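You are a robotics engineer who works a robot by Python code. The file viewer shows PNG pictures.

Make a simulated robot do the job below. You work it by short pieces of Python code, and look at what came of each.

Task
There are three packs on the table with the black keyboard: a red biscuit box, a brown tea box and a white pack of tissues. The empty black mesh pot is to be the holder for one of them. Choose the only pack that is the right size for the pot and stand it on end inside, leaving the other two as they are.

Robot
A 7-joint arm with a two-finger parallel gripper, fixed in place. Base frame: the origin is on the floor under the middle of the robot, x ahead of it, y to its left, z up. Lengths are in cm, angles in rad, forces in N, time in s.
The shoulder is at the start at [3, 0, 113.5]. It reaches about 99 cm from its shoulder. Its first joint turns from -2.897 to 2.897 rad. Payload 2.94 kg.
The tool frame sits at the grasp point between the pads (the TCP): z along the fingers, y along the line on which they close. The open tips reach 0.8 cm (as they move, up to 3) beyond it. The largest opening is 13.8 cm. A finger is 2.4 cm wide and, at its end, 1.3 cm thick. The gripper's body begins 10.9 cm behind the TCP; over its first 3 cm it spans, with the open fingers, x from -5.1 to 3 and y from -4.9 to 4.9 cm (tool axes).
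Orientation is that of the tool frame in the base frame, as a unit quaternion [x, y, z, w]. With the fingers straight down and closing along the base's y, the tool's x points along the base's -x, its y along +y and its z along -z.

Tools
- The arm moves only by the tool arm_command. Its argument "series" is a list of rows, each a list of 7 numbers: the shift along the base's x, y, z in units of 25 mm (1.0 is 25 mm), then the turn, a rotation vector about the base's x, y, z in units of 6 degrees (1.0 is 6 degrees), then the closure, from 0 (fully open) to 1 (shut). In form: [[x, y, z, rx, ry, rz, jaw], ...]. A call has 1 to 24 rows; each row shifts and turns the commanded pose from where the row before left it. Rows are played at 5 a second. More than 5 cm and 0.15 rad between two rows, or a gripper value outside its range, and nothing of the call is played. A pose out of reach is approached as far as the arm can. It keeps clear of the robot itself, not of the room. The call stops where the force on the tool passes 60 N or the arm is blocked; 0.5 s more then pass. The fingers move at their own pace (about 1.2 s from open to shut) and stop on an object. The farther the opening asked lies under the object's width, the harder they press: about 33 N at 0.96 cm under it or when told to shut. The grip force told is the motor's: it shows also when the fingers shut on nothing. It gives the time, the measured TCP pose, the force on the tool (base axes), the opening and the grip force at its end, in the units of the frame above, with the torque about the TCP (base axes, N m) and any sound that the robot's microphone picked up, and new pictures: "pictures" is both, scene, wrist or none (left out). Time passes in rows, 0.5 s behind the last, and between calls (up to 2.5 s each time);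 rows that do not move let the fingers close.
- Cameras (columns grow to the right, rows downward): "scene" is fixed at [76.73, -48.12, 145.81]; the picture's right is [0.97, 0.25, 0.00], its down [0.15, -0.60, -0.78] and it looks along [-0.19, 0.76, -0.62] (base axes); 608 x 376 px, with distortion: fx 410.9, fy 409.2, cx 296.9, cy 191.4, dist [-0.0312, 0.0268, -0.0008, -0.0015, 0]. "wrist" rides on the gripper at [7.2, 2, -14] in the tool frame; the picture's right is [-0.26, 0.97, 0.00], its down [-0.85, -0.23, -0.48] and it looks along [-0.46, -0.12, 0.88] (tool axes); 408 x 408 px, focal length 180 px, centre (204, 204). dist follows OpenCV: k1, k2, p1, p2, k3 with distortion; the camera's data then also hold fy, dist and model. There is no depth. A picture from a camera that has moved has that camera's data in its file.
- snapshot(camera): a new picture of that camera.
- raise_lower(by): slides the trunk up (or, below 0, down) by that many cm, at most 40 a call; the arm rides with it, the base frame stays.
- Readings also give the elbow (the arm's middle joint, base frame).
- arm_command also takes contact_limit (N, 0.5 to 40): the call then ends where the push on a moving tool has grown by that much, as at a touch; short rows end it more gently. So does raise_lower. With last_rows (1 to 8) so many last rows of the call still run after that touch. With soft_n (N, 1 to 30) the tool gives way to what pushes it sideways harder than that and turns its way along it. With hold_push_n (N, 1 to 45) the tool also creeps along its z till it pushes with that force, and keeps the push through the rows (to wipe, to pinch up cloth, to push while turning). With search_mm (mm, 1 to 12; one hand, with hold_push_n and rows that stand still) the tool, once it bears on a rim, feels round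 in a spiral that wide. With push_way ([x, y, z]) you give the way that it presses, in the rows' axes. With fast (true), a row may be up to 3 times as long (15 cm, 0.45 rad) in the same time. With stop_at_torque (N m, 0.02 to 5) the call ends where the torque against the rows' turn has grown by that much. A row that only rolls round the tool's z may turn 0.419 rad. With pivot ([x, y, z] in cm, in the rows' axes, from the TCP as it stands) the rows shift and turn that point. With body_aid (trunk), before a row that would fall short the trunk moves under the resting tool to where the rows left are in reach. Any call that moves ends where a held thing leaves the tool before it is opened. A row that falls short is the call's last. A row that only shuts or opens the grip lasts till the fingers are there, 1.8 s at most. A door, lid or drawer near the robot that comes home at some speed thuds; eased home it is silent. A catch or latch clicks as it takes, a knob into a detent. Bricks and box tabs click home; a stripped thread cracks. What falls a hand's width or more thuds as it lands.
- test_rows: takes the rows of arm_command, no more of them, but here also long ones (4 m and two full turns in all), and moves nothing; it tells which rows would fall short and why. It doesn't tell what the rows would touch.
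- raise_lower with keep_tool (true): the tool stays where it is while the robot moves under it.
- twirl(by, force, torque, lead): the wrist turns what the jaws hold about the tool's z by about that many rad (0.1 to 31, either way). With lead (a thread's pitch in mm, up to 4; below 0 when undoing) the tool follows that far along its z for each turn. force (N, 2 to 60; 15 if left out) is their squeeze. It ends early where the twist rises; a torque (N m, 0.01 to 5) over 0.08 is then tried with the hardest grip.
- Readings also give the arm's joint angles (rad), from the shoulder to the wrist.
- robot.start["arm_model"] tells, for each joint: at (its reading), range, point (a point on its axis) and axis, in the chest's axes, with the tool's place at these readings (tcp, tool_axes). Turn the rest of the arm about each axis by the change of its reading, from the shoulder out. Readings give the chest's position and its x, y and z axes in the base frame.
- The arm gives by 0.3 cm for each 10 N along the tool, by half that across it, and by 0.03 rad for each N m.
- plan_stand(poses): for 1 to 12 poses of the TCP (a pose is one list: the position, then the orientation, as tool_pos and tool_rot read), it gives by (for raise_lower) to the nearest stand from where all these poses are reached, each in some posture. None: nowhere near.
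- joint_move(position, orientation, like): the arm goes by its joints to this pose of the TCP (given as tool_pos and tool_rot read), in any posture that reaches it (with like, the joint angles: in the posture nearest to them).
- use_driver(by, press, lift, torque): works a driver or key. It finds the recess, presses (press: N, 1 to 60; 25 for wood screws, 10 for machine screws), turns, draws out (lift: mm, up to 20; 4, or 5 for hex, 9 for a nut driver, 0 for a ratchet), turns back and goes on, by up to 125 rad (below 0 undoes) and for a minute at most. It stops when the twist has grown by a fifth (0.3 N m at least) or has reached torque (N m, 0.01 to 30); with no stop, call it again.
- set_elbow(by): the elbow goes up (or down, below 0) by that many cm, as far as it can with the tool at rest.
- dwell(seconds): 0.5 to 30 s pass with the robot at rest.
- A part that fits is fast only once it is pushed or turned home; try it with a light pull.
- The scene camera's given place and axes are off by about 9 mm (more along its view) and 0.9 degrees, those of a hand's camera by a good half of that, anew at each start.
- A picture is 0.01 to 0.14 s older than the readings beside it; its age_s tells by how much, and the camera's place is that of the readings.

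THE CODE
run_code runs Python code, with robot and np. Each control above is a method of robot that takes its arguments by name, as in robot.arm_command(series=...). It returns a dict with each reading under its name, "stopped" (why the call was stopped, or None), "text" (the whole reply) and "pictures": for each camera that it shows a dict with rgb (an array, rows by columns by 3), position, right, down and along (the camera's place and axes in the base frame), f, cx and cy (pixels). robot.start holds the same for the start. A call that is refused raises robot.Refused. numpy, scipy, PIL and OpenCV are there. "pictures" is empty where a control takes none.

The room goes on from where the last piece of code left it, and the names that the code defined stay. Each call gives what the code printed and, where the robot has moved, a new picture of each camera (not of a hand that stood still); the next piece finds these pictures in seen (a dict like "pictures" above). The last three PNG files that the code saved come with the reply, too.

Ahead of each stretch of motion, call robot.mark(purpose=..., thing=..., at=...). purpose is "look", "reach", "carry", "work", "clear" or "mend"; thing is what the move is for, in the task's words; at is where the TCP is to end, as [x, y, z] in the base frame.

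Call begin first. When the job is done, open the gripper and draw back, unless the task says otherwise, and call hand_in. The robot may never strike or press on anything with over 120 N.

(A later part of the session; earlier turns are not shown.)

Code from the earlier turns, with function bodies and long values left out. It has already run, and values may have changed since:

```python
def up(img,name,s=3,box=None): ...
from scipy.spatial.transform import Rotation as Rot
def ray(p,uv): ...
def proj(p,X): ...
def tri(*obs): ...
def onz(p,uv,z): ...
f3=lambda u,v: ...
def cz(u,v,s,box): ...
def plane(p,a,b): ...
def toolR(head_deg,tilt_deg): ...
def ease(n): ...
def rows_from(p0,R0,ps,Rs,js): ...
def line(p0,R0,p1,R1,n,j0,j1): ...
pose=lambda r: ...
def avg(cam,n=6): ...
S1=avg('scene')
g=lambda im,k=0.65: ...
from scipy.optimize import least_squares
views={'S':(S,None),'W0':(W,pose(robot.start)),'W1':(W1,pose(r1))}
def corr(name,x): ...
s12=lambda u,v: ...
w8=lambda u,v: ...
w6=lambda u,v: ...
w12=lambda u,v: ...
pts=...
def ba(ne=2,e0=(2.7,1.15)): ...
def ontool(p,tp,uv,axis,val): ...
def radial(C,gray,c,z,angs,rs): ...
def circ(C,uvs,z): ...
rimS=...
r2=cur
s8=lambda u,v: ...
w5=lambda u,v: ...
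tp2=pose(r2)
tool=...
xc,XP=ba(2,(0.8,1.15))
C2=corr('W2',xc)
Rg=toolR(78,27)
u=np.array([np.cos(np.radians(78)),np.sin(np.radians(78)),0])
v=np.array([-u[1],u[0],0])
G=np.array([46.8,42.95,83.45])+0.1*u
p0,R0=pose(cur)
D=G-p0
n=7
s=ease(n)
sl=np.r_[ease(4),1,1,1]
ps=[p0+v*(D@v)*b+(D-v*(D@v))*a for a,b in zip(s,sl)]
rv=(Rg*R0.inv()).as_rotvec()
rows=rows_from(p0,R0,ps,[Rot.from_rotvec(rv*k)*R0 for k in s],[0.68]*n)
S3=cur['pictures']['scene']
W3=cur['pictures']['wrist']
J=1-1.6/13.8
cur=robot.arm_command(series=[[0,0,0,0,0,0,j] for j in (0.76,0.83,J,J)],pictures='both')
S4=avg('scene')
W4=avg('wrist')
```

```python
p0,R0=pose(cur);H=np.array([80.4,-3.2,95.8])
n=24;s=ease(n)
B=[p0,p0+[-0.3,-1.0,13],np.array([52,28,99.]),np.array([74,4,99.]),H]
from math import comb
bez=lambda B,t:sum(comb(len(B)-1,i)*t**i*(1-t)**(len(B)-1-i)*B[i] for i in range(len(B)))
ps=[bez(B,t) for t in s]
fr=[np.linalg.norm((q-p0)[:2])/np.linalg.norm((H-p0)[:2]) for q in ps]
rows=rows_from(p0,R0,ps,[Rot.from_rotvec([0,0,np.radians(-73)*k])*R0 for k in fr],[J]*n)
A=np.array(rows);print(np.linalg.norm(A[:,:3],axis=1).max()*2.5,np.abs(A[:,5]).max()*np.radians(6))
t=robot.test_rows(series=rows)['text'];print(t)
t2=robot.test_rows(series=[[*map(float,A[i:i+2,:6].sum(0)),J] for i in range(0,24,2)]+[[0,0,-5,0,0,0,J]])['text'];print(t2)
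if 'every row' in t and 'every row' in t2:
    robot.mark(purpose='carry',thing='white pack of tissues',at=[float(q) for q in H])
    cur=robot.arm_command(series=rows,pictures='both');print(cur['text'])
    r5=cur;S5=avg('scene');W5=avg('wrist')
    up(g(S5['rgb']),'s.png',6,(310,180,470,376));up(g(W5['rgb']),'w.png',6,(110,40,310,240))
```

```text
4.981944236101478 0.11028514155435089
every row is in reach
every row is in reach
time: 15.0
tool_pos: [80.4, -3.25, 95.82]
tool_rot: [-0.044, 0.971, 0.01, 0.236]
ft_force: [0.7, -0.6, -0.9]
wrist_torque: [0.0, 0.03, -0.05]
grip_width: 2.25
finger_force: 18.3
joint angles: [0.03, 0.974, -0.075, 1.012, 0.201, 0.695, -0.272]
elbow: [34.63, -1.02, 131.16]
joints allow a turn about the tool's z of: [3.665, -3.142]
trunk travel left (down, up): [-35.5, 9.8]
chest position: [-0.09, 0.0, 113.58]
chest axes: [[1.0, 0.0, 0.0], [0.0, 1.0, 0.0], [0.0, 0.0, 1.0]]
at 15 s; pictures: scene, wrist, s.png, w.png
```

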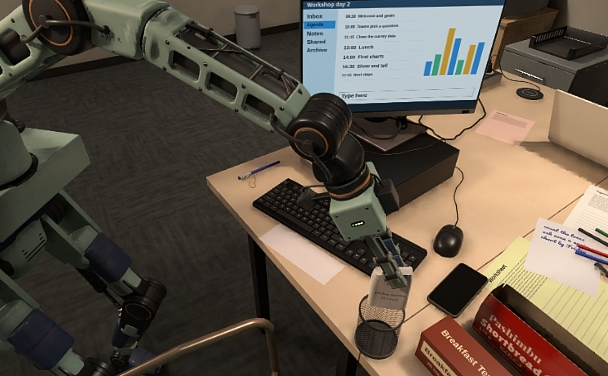

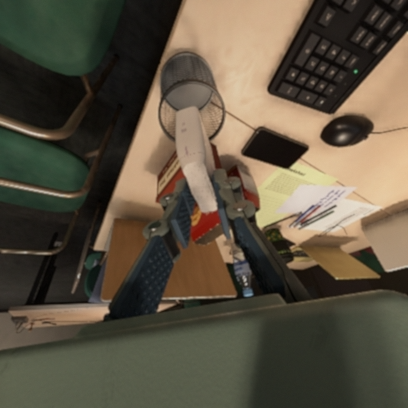

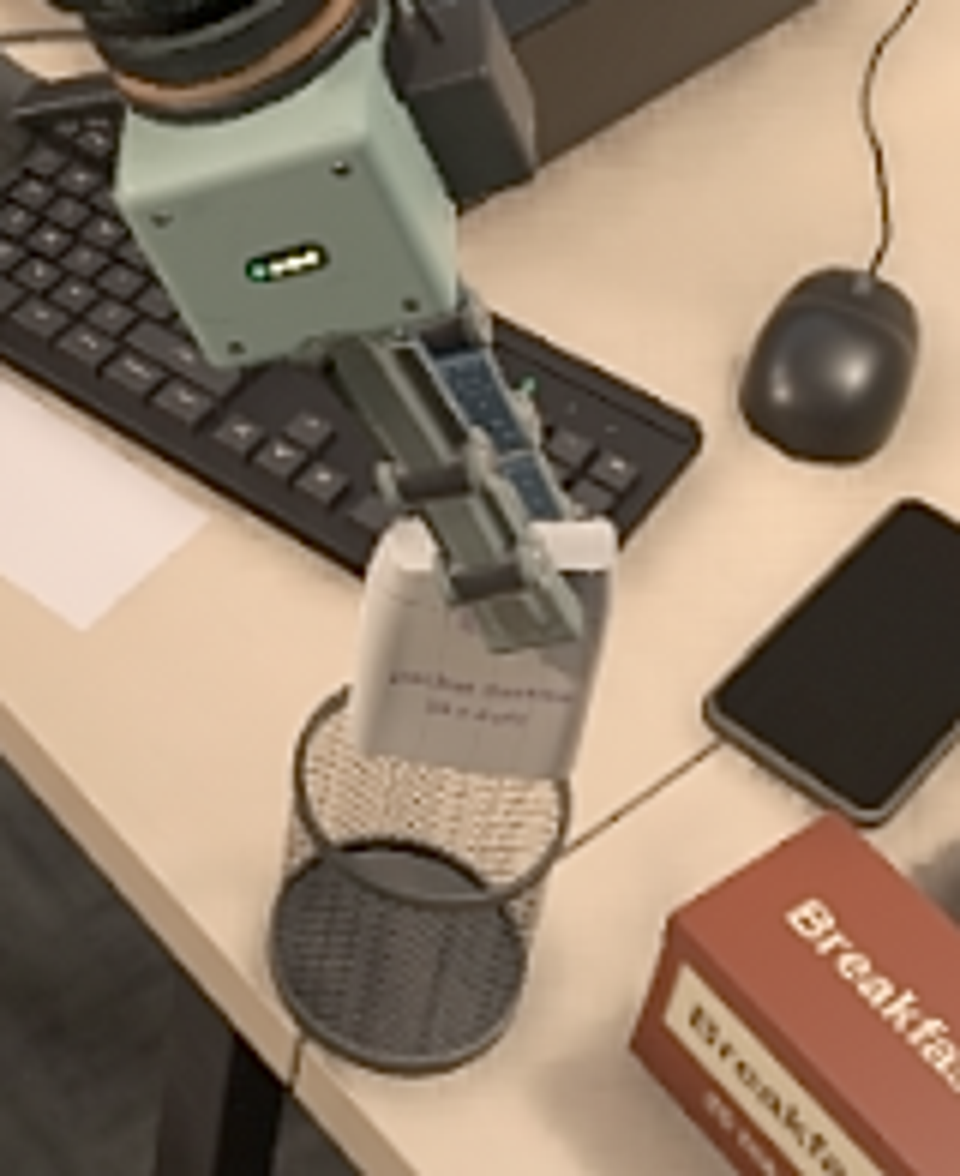

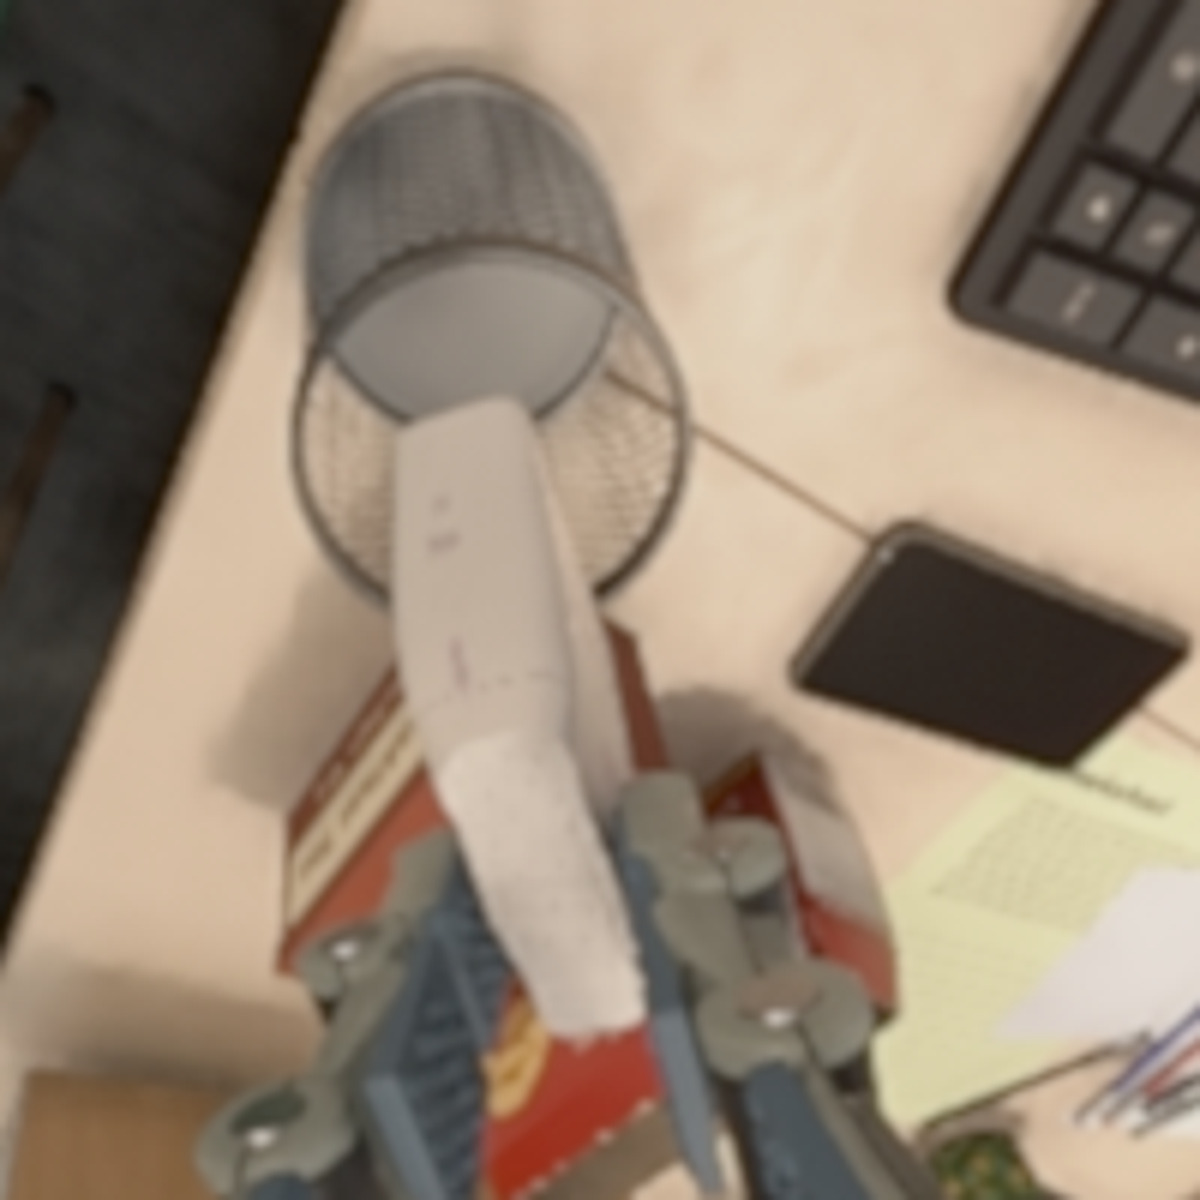

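```python
tp5=pose(r5);views['W5']=(W5,tp5)
s6=lambda u,v:cz(u,v,6,(310,180));x6=lambda u,v:cz(u,v,6,(110,40))
pts['seam']={'S':s6(303,1034),'W5':x6(300,132)}
pts['led']={'S':s6(528,386),'W5':(355.5,71.5)}
pts['5bn-y']={'S':s6(366,752),'W5':x6(400,432)}
pts['5tf-y']={'S':s6(612,568),'W5':x6(552,1036)}
pts['5tf+y']={'S':s6(612,522),'W5':x6(645,1020)}
pts['5tn-y']={'S':s6(398,568),'W5':x6(442,775)}
tool+=[('S',tp5,lambda e:[e[1],-2.4,2.85],s6(492,652)),('S',tp5,lambda e:[-e[1],-2.4,2.85],s6(578,640))]
pts.pop('potbase');pts.pop('potrim')
xc,XP=ba(2,(0.8,1.15))
for n in ['corner','paper','band','seam','5bn-y','5tf-y','5tf+y','5tn-y','2bn']: print(n,XP[n].round(2))
CS=corr('S',xc);C5=corr('W5',xc)
def onz2(p,uv,z):
    o,d=ray(p,uv);return o+d*(z-o[2])/d[2]
def circ3(obs,q0):
    f=lambda q:np.array([np.linalg.norm(onz2(C,uv,q[2])[:2]-q[:2])-q[3] for C,uv in obs])
    o=least_squares(f,q0);return o.x.round(2),np.abs(o.fun).max().round(2)
rimW=[x6(*uv) for uv in [(297,440),(322,345),(400,265),(490,243),(590,270),(660,345),(686,435),(665,520),(615,585),(370,590),(320,530)]]
rimS5=[s6(*uv) for uv in [(300,770),(325,710),(565,800),(540,870),(460,903),(370,880),(320,835)]]
print('rim',circ3([(CS,uv) for uv in rimS5+rimS]+[(C5,uv) for uv in rimW],[80,-3,83,4]))
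baseS=[s6(*uv) for uv in [(270,940),(300,1025),(400,1075),(500,1040),(528,970),(390,840)]]
baseW=[x6(*uv) for uv in [(460,68),(370,100),(560,110),(350,375),(400,418),(560,400),(605,340)]]
print('base',circ3([(CS,uv) for uv in baseS]+[(C5,uv) for uv in baseW],[80,-3,74,4]))
zb=XP['5bn-y'][2]
print('pack bottom',onz(CS,s6(366,752),zb),onz(CS,s6(572,780),zb),onz(C5,x6(515,397),zb))
```

```text
cost 34.8660634166484 n 176 max 6.506651993353122
[-6.000e-03  6.000e-03 -9.000e-03 -4.780e-01 -1.187e+00  1.280e-01
  1.000e-03 -1.000e-03  3.000e-03 -6.070e-01 -1.250e-01  4.140e-01
  4.770e-01  1.159e+00]
corner [26.53 38.71 73.81]
paper [67.96  7.73 73.88]
band [41.49 36.78 74.22]
seam [76.86 -6.26 73.09]
5bn-y [77.72 -4.49 85.85]
5tf-y [83.53 -3.82 94.94]
5tf+y [83.48 -2.22 94.99]
5tn-y [78.05 -4.31 94.06]
2bn [46.15 40.08 74.21]
rim (array([80.14, -3.11, 83.14,  3.95]), np.float64(0.12))
base (array([80.17, -3.09, 73.95,  4.13]), np.float64(0.18))
pack bottom [78.04 -4.35 85.85] [83.91 -3.97 85.85] [77.52 -2.43 85.85]
at 15 s; pictures: none, as the robot has not moved
```

```python
p0,R0=pose(cur);T=np.array([79.98,-3.12,86.0]);D=T-p0
n=20;sl=np.r_[ease(4),np.ones(n-4)];sz=np.arange(1,n+1)/n
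rows=rows_from(p0,R0,[p0+[D[0]*a,D[1]*a,D[2]*b] for a,b in zip(sl,sz)],[R0]*n,[J]*n)
robot.mark(purpose='carry',thing='white pack of tissues',at=[79.98,-3.12,83.6])
cur=robot.arm_command(series=rows,contact_limit=3.5,pictures='both');print(cur['text'])
r6=cur;S6=avg('scene',4);W6=avg('wrist',4)
up(g(S6['rgb']),'s.png',8,(325,250,445,376));up(g(W6['rgb']),'w.png',6,(110,50,310,250))
```

```text
time: 19.4
tool_pos: [79.93, -3.08, 85.73]
tool_rot: [-0.045, 0.971, 0.011, 0.236]
ft_force: [0.5, 0.3, 0.0]
wrist_torque: [0.0, 0.05, -0.02]
grip_width: 2.25
finger_force: 17.7
joint angles: [0.042, 1.105, -0.044, 1.056, 0.209, 0.52, -0.302]
elbow: [36.82, -1.6, 126.68]
joints allow a turn about the tool's z of: [3.665, -3.316]
trunk travel left (down, up): [-35.5, 9.8]
chest position: [-0.08, 0.0, 113.58]
chest axes: [[1.0, 0.0, -0.0001], [0.0, 1.0, 0.0], [0.0001, 0.0, 1.0]]
at 19 s; pictures: scene, wrist, s.png, w.png
```

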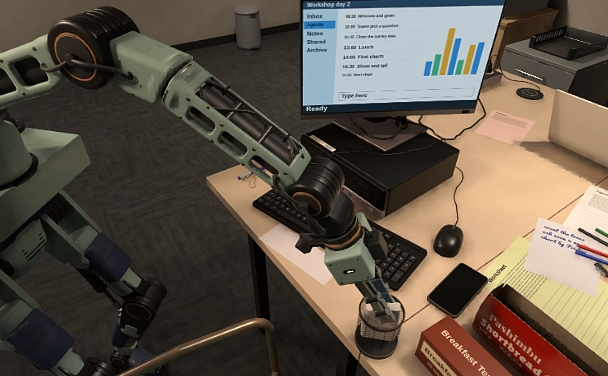

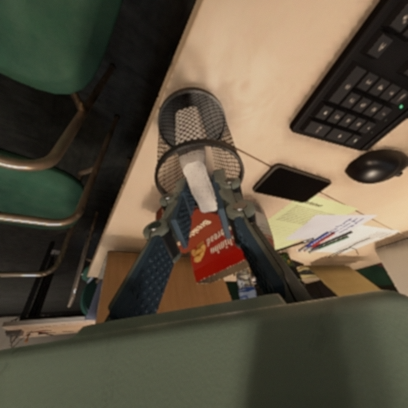

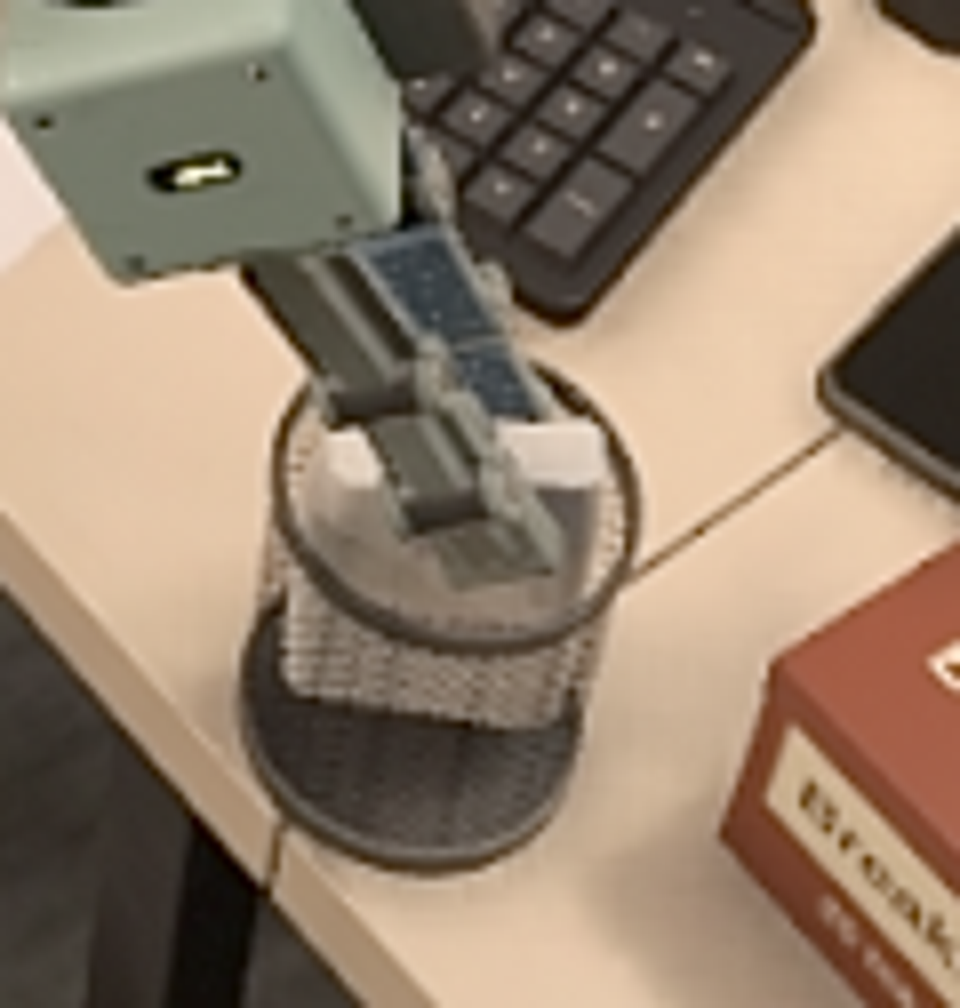

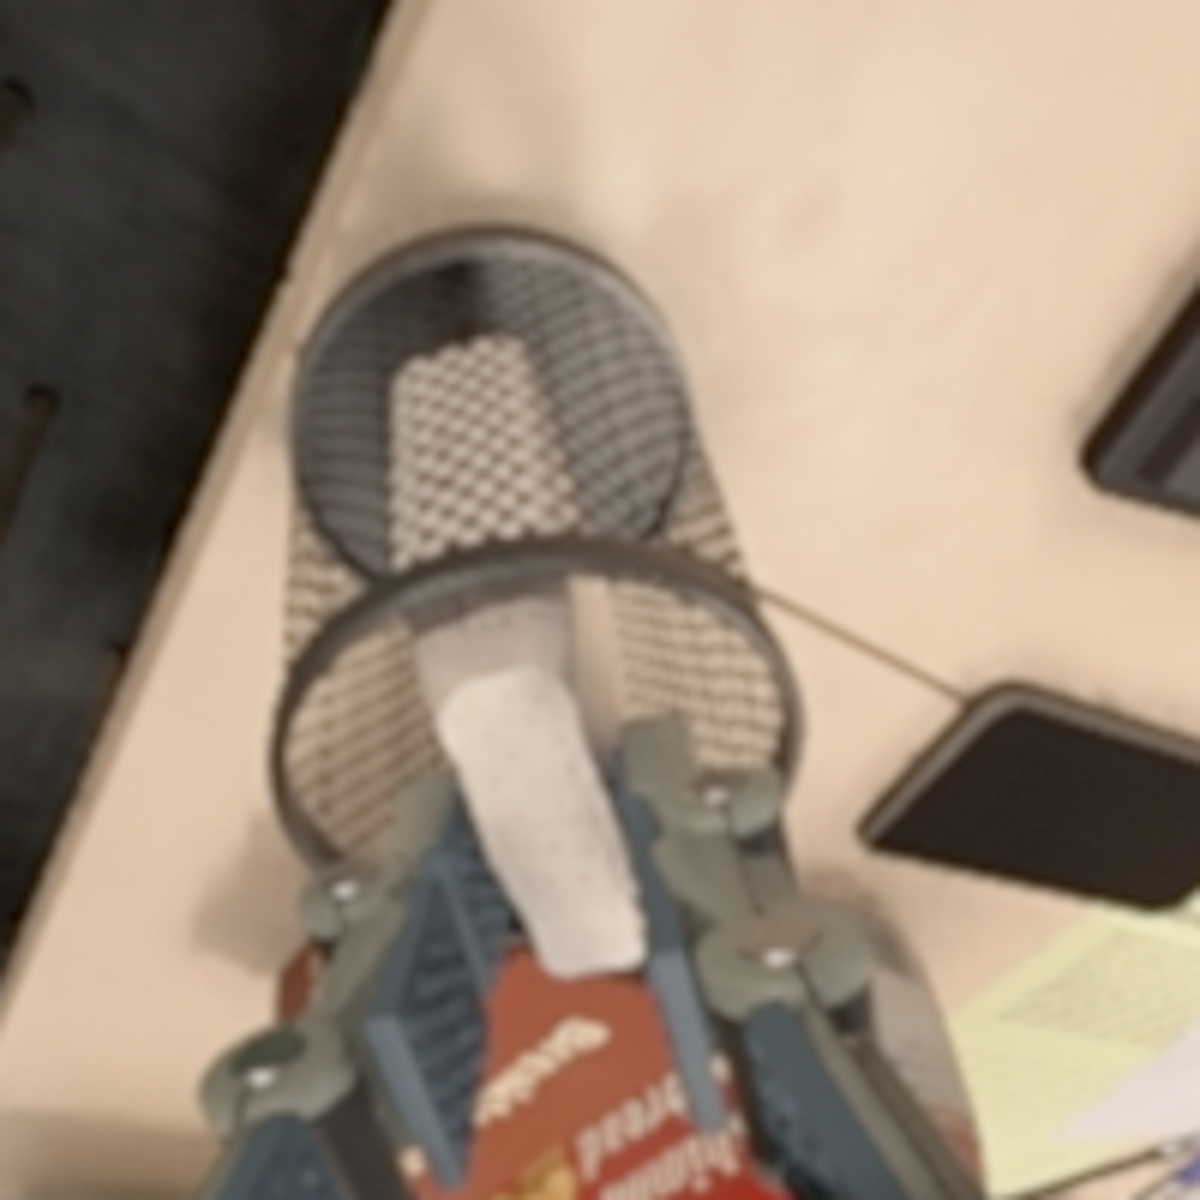

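```python
tp6=pose(r6);views['W6']=(W6,tp6);C6=corr('W6',xc);y6=lambda u,v:cz(u,v,6,(110,50))
rim6=[y6(*uv) for uv in [(320,870),(278,765),(305,670),(400,590),(500,555),(600,550),(700,578),(770,640),(795,725)]]
print(circ3([(CS,uv) for uv in rimS5+rimS]+[(C6,uv) for uv in rim6],[80,-3,83,4]),circ(C6,rim6,83.15))
for n,uv,xv in [('R j out',(783,785),1.3),('L j out',(298,905),1.3),('R tip out',(685,718),1.1),('L tip out',(402,790),1.1)]:
    q=ontool(C6,tp6,y6(*uv),0,xv);print(n,q,(tp6[0]+tp6[1].apply(q)).round(2))
```

```text
(array([80.15, -3.16, 83.27,  3.96]), np.float64(0.24)) (array([80.45, -3.12,  4.14]), np.float64(0.1))
R j out [ 1.3  3.2 -1.6] [ 7.775e+01 -7.000e-02  8.656e+01]
L j out [ 1.3  -3.03 -1.52] [78.37 -6.27 86.48]
R tip out [1.1  2.33 2.35] [79.82 -0.75 83.14]
L tip out [ 1.1  -2.28  2.48] [80.3  -5.33 83.02]
at 19 s; pictures: none, as the robot has not moved
```

```python
dz=[.4,.4,.35,.25,.2,.15,.15,.12,.12,.12,.12,.12]
rows=[[(0.03/2.5 if i<4 else 0),0,-d/2.5,0,0,0,J] for i,d in enumerate(dz)]
cur=robot.arm_command(series=rows,contact_limit=2.5,pictures='both');print(cur['text'])
r7=cur;S7=avg('scene',4);W7=avg('wrist',4)
up(g(S7['rgb']),'s.png',8,(325,250,445,376));up(g(W7['rgb']),'w.png',6,(110,50,310,250))
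```

```text
time: 22.4
tool_pos: [80.05, -3.05, 83.76]
tool_rot: [-0.044, 0.971, 0.01, 0.236]
ft_force: [0.0, -0.4, 0.5]
wrist_torque: [0.0, 0.02, -0.01]
grip_width: 2.25
finger_force: 17.7
joint angles: [0.045, 1.147, -0.038, 1.035, 0.209, 0.499, -0.304]
elbow: [37.29, -1.59, 125.15]
joints allow a turn about the tool's z of: [3.665, -3.316]
trunk travel left (down, up): [-35.6, 9.8]
chest position: [-0.1, 0.0, 113.58]
chest axes: [[1.0, 0.0, 0.0001], [0.0, 1.0, 0.0], [-0.0001, 0.0, 1.0]]
stopped in row 12: the force on the tool changed by as much as was asked; the commanded pose now lies on the row's line, as far along as the tool got
at 22 s; pictures: scene, wrist, s.png, w.png
```

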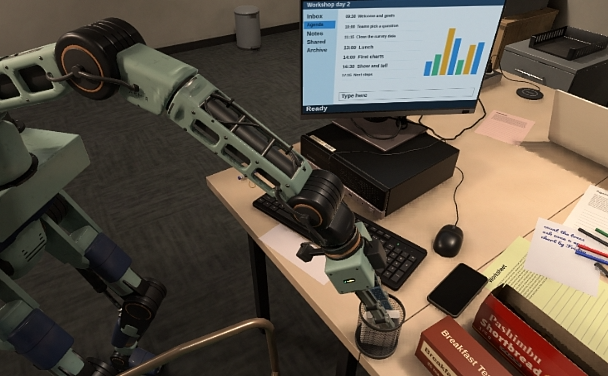

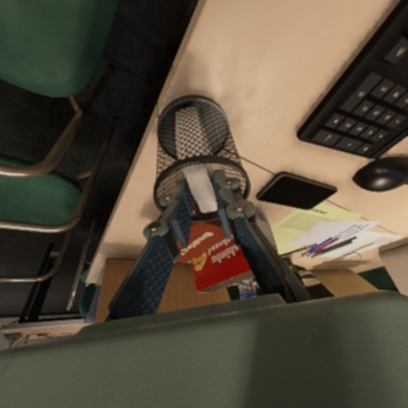

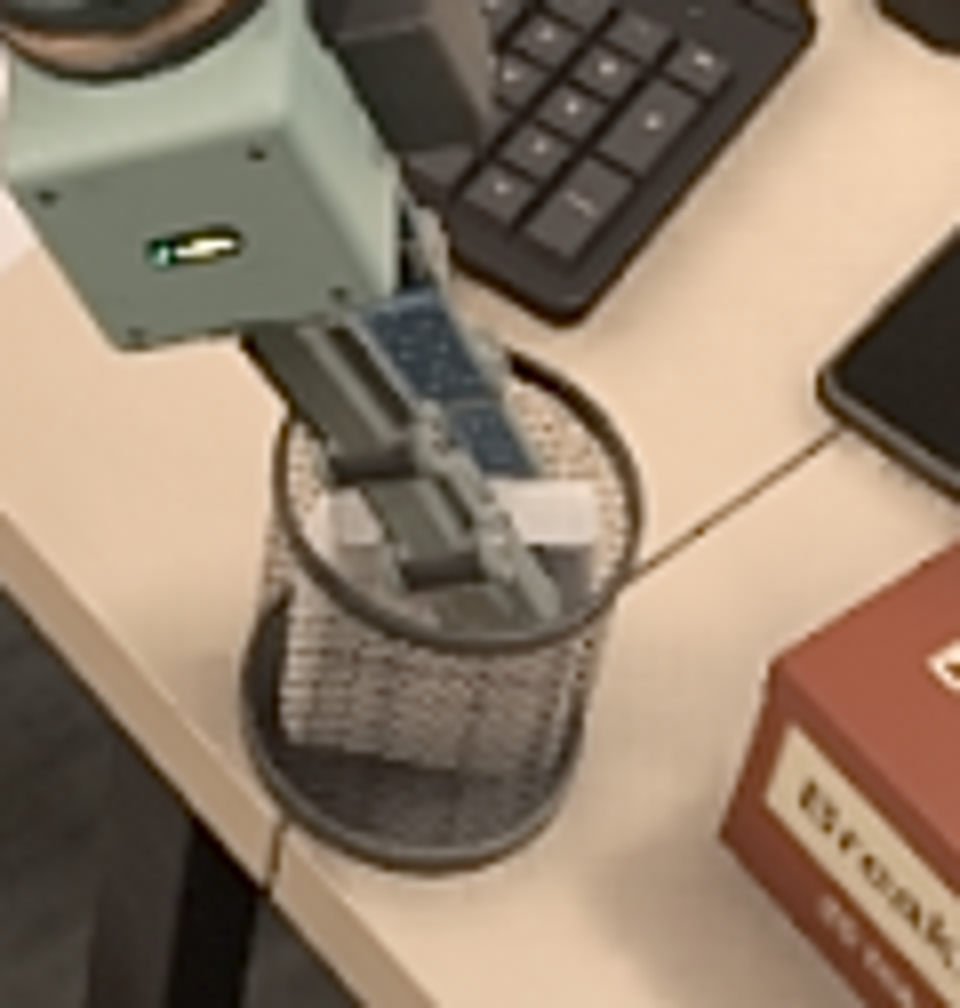

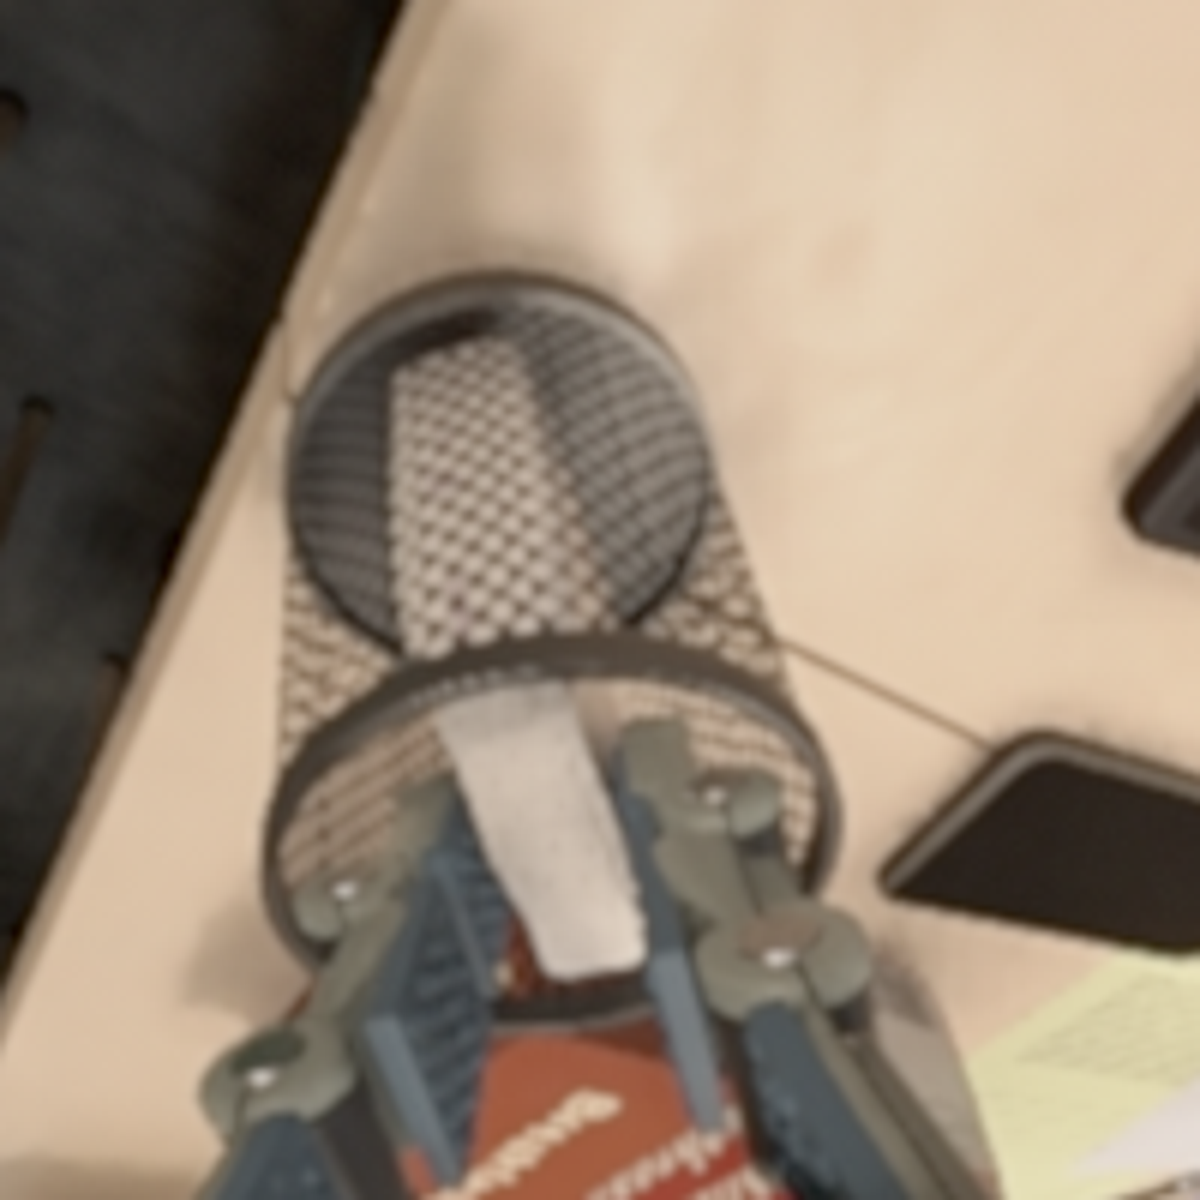

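```python
Jo=1-2.95/13.8
p0,R0=pose(cur)
steps=[(0,0,Jo),(0,0,Jo),(0,0,Jo),(0,.3,Jo),(0,.6,Jo),(0,.9,Jo),(0,1.2,Jo),(-.1,1.5,Jo),(-.4,1.8,Jo),(-.9,2.0,.7),(-1.3,2.0,.5),(-1.5,1.8,.3),(-1.5,1.5,.1),(-1.2,1.1,0),(-.8,.7,0),(-.3,.3,0)]
rows=[[a/2.5,0,b/2.5,0,0,0,j] for a,b,j in steps]
E=p0+np.array(rows)[:,:3].sum(0)*2.5
robot.mark(purpose='clear',thing='white pack of tissues',at=[float(q) for q in E])
cur=robot.arm_command(series=rows,pictures='both');print(cur['text'])
S8=avg('scene',4);W8=avg('wrist',4)
up(np.concatenate([g(q['rgb'])[250:376,335:520] for q in (S1,S8)],1),'s.png',5);up(g(W8['rgb']),'w.png',6,(110,50,310,250))
```

```text
time: 26.2
tool_pos: [71.97, -3.09, 99.57]
tool_rot: [-0.043, 0.971, 0.006, 0.234]
ft_force: [0.2, -0.2, 0.6]
wrist_torque: [-0.04, -0.04, -0.02]
grip_width: 13.79
finger_force: 0.1
joint angles: [0.035, 0.684, -0.054, 1.442, 0.187, 0.555, -0.293]
elbow: [28.3, -0.87, 139.3]
joints allow a turn about the tool's z of: [3.84, -3.491]
trunk travel left (down, up): [-35.6, 9.8]
chest position: [-0.1, 0.0, 113.58]
chest axes: [[1.0, 0.0, 0.0001], [0.0, 1.0, 0.0], [-0.0001, 0.0, 1.0]]
at 26 s; pictures: scene, wrist, s.png, w.png
```

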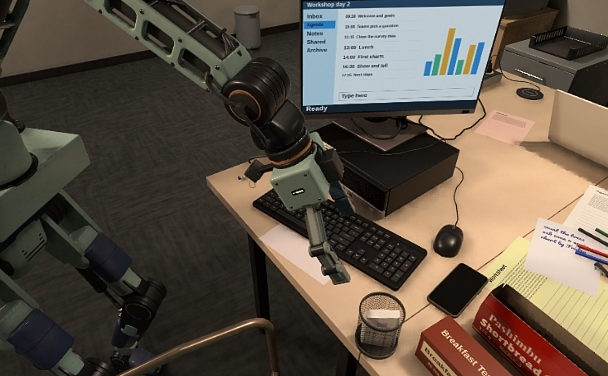

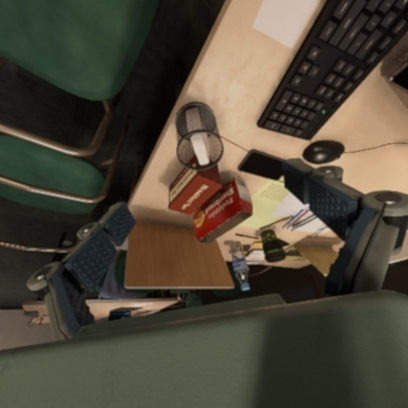

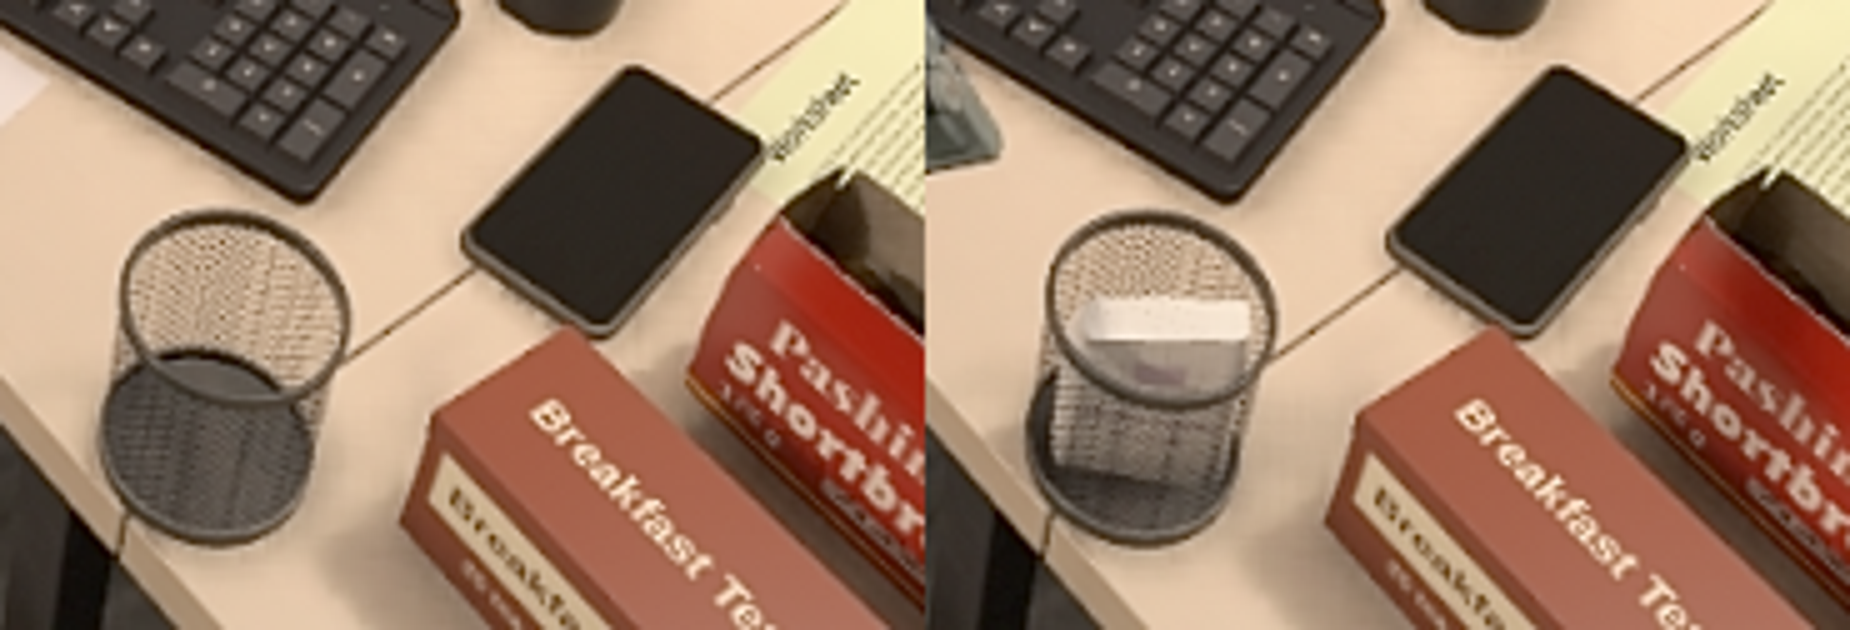

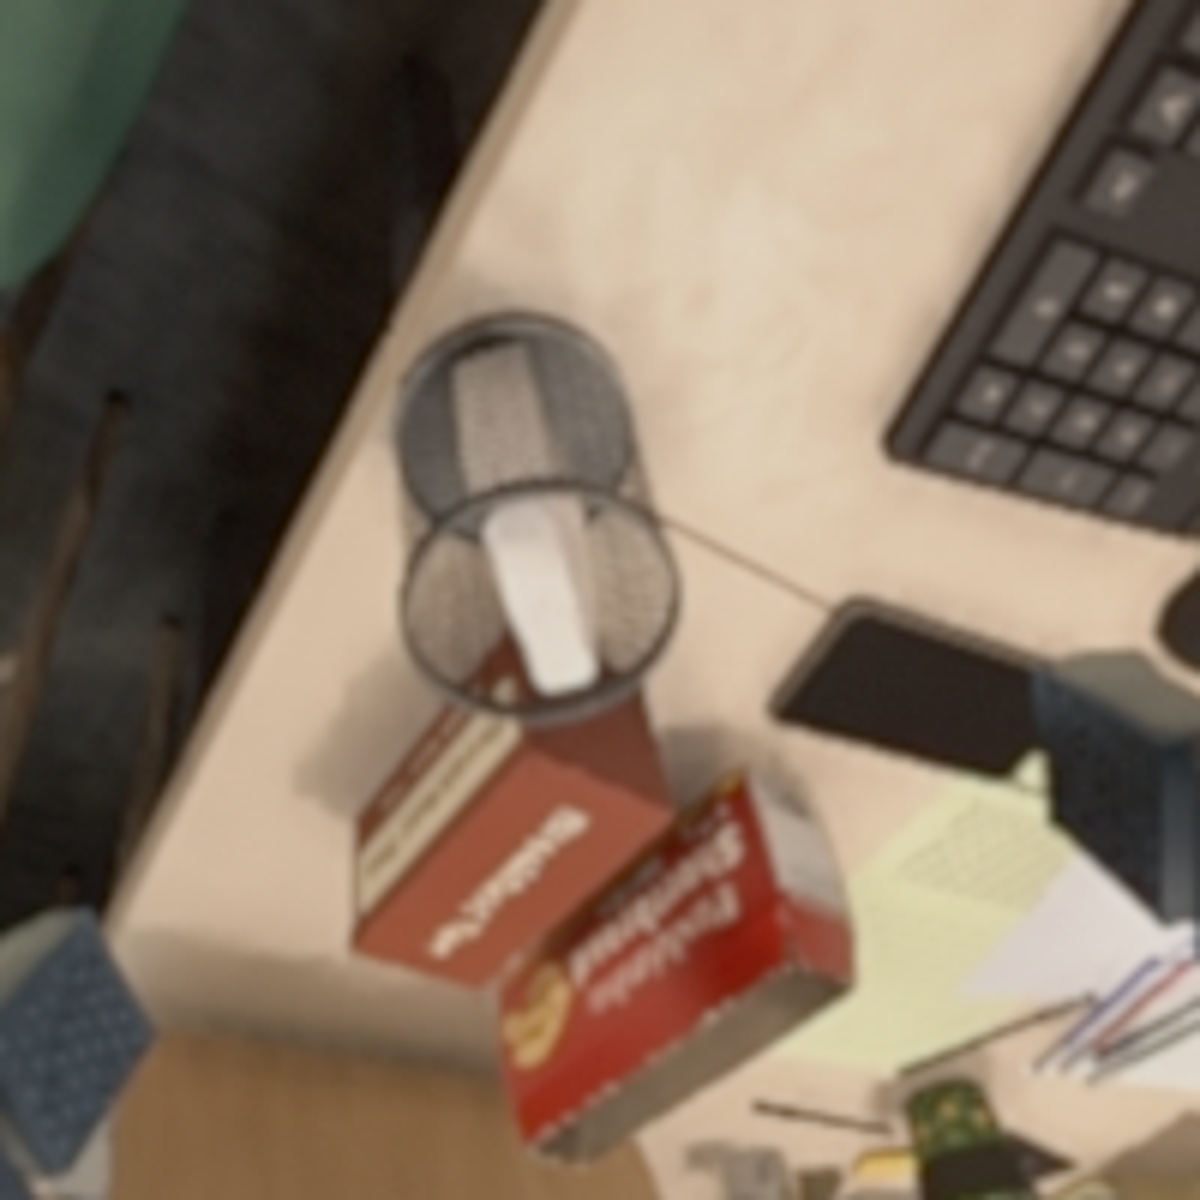

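Request:
hand_in()

```text
Handed in.
```

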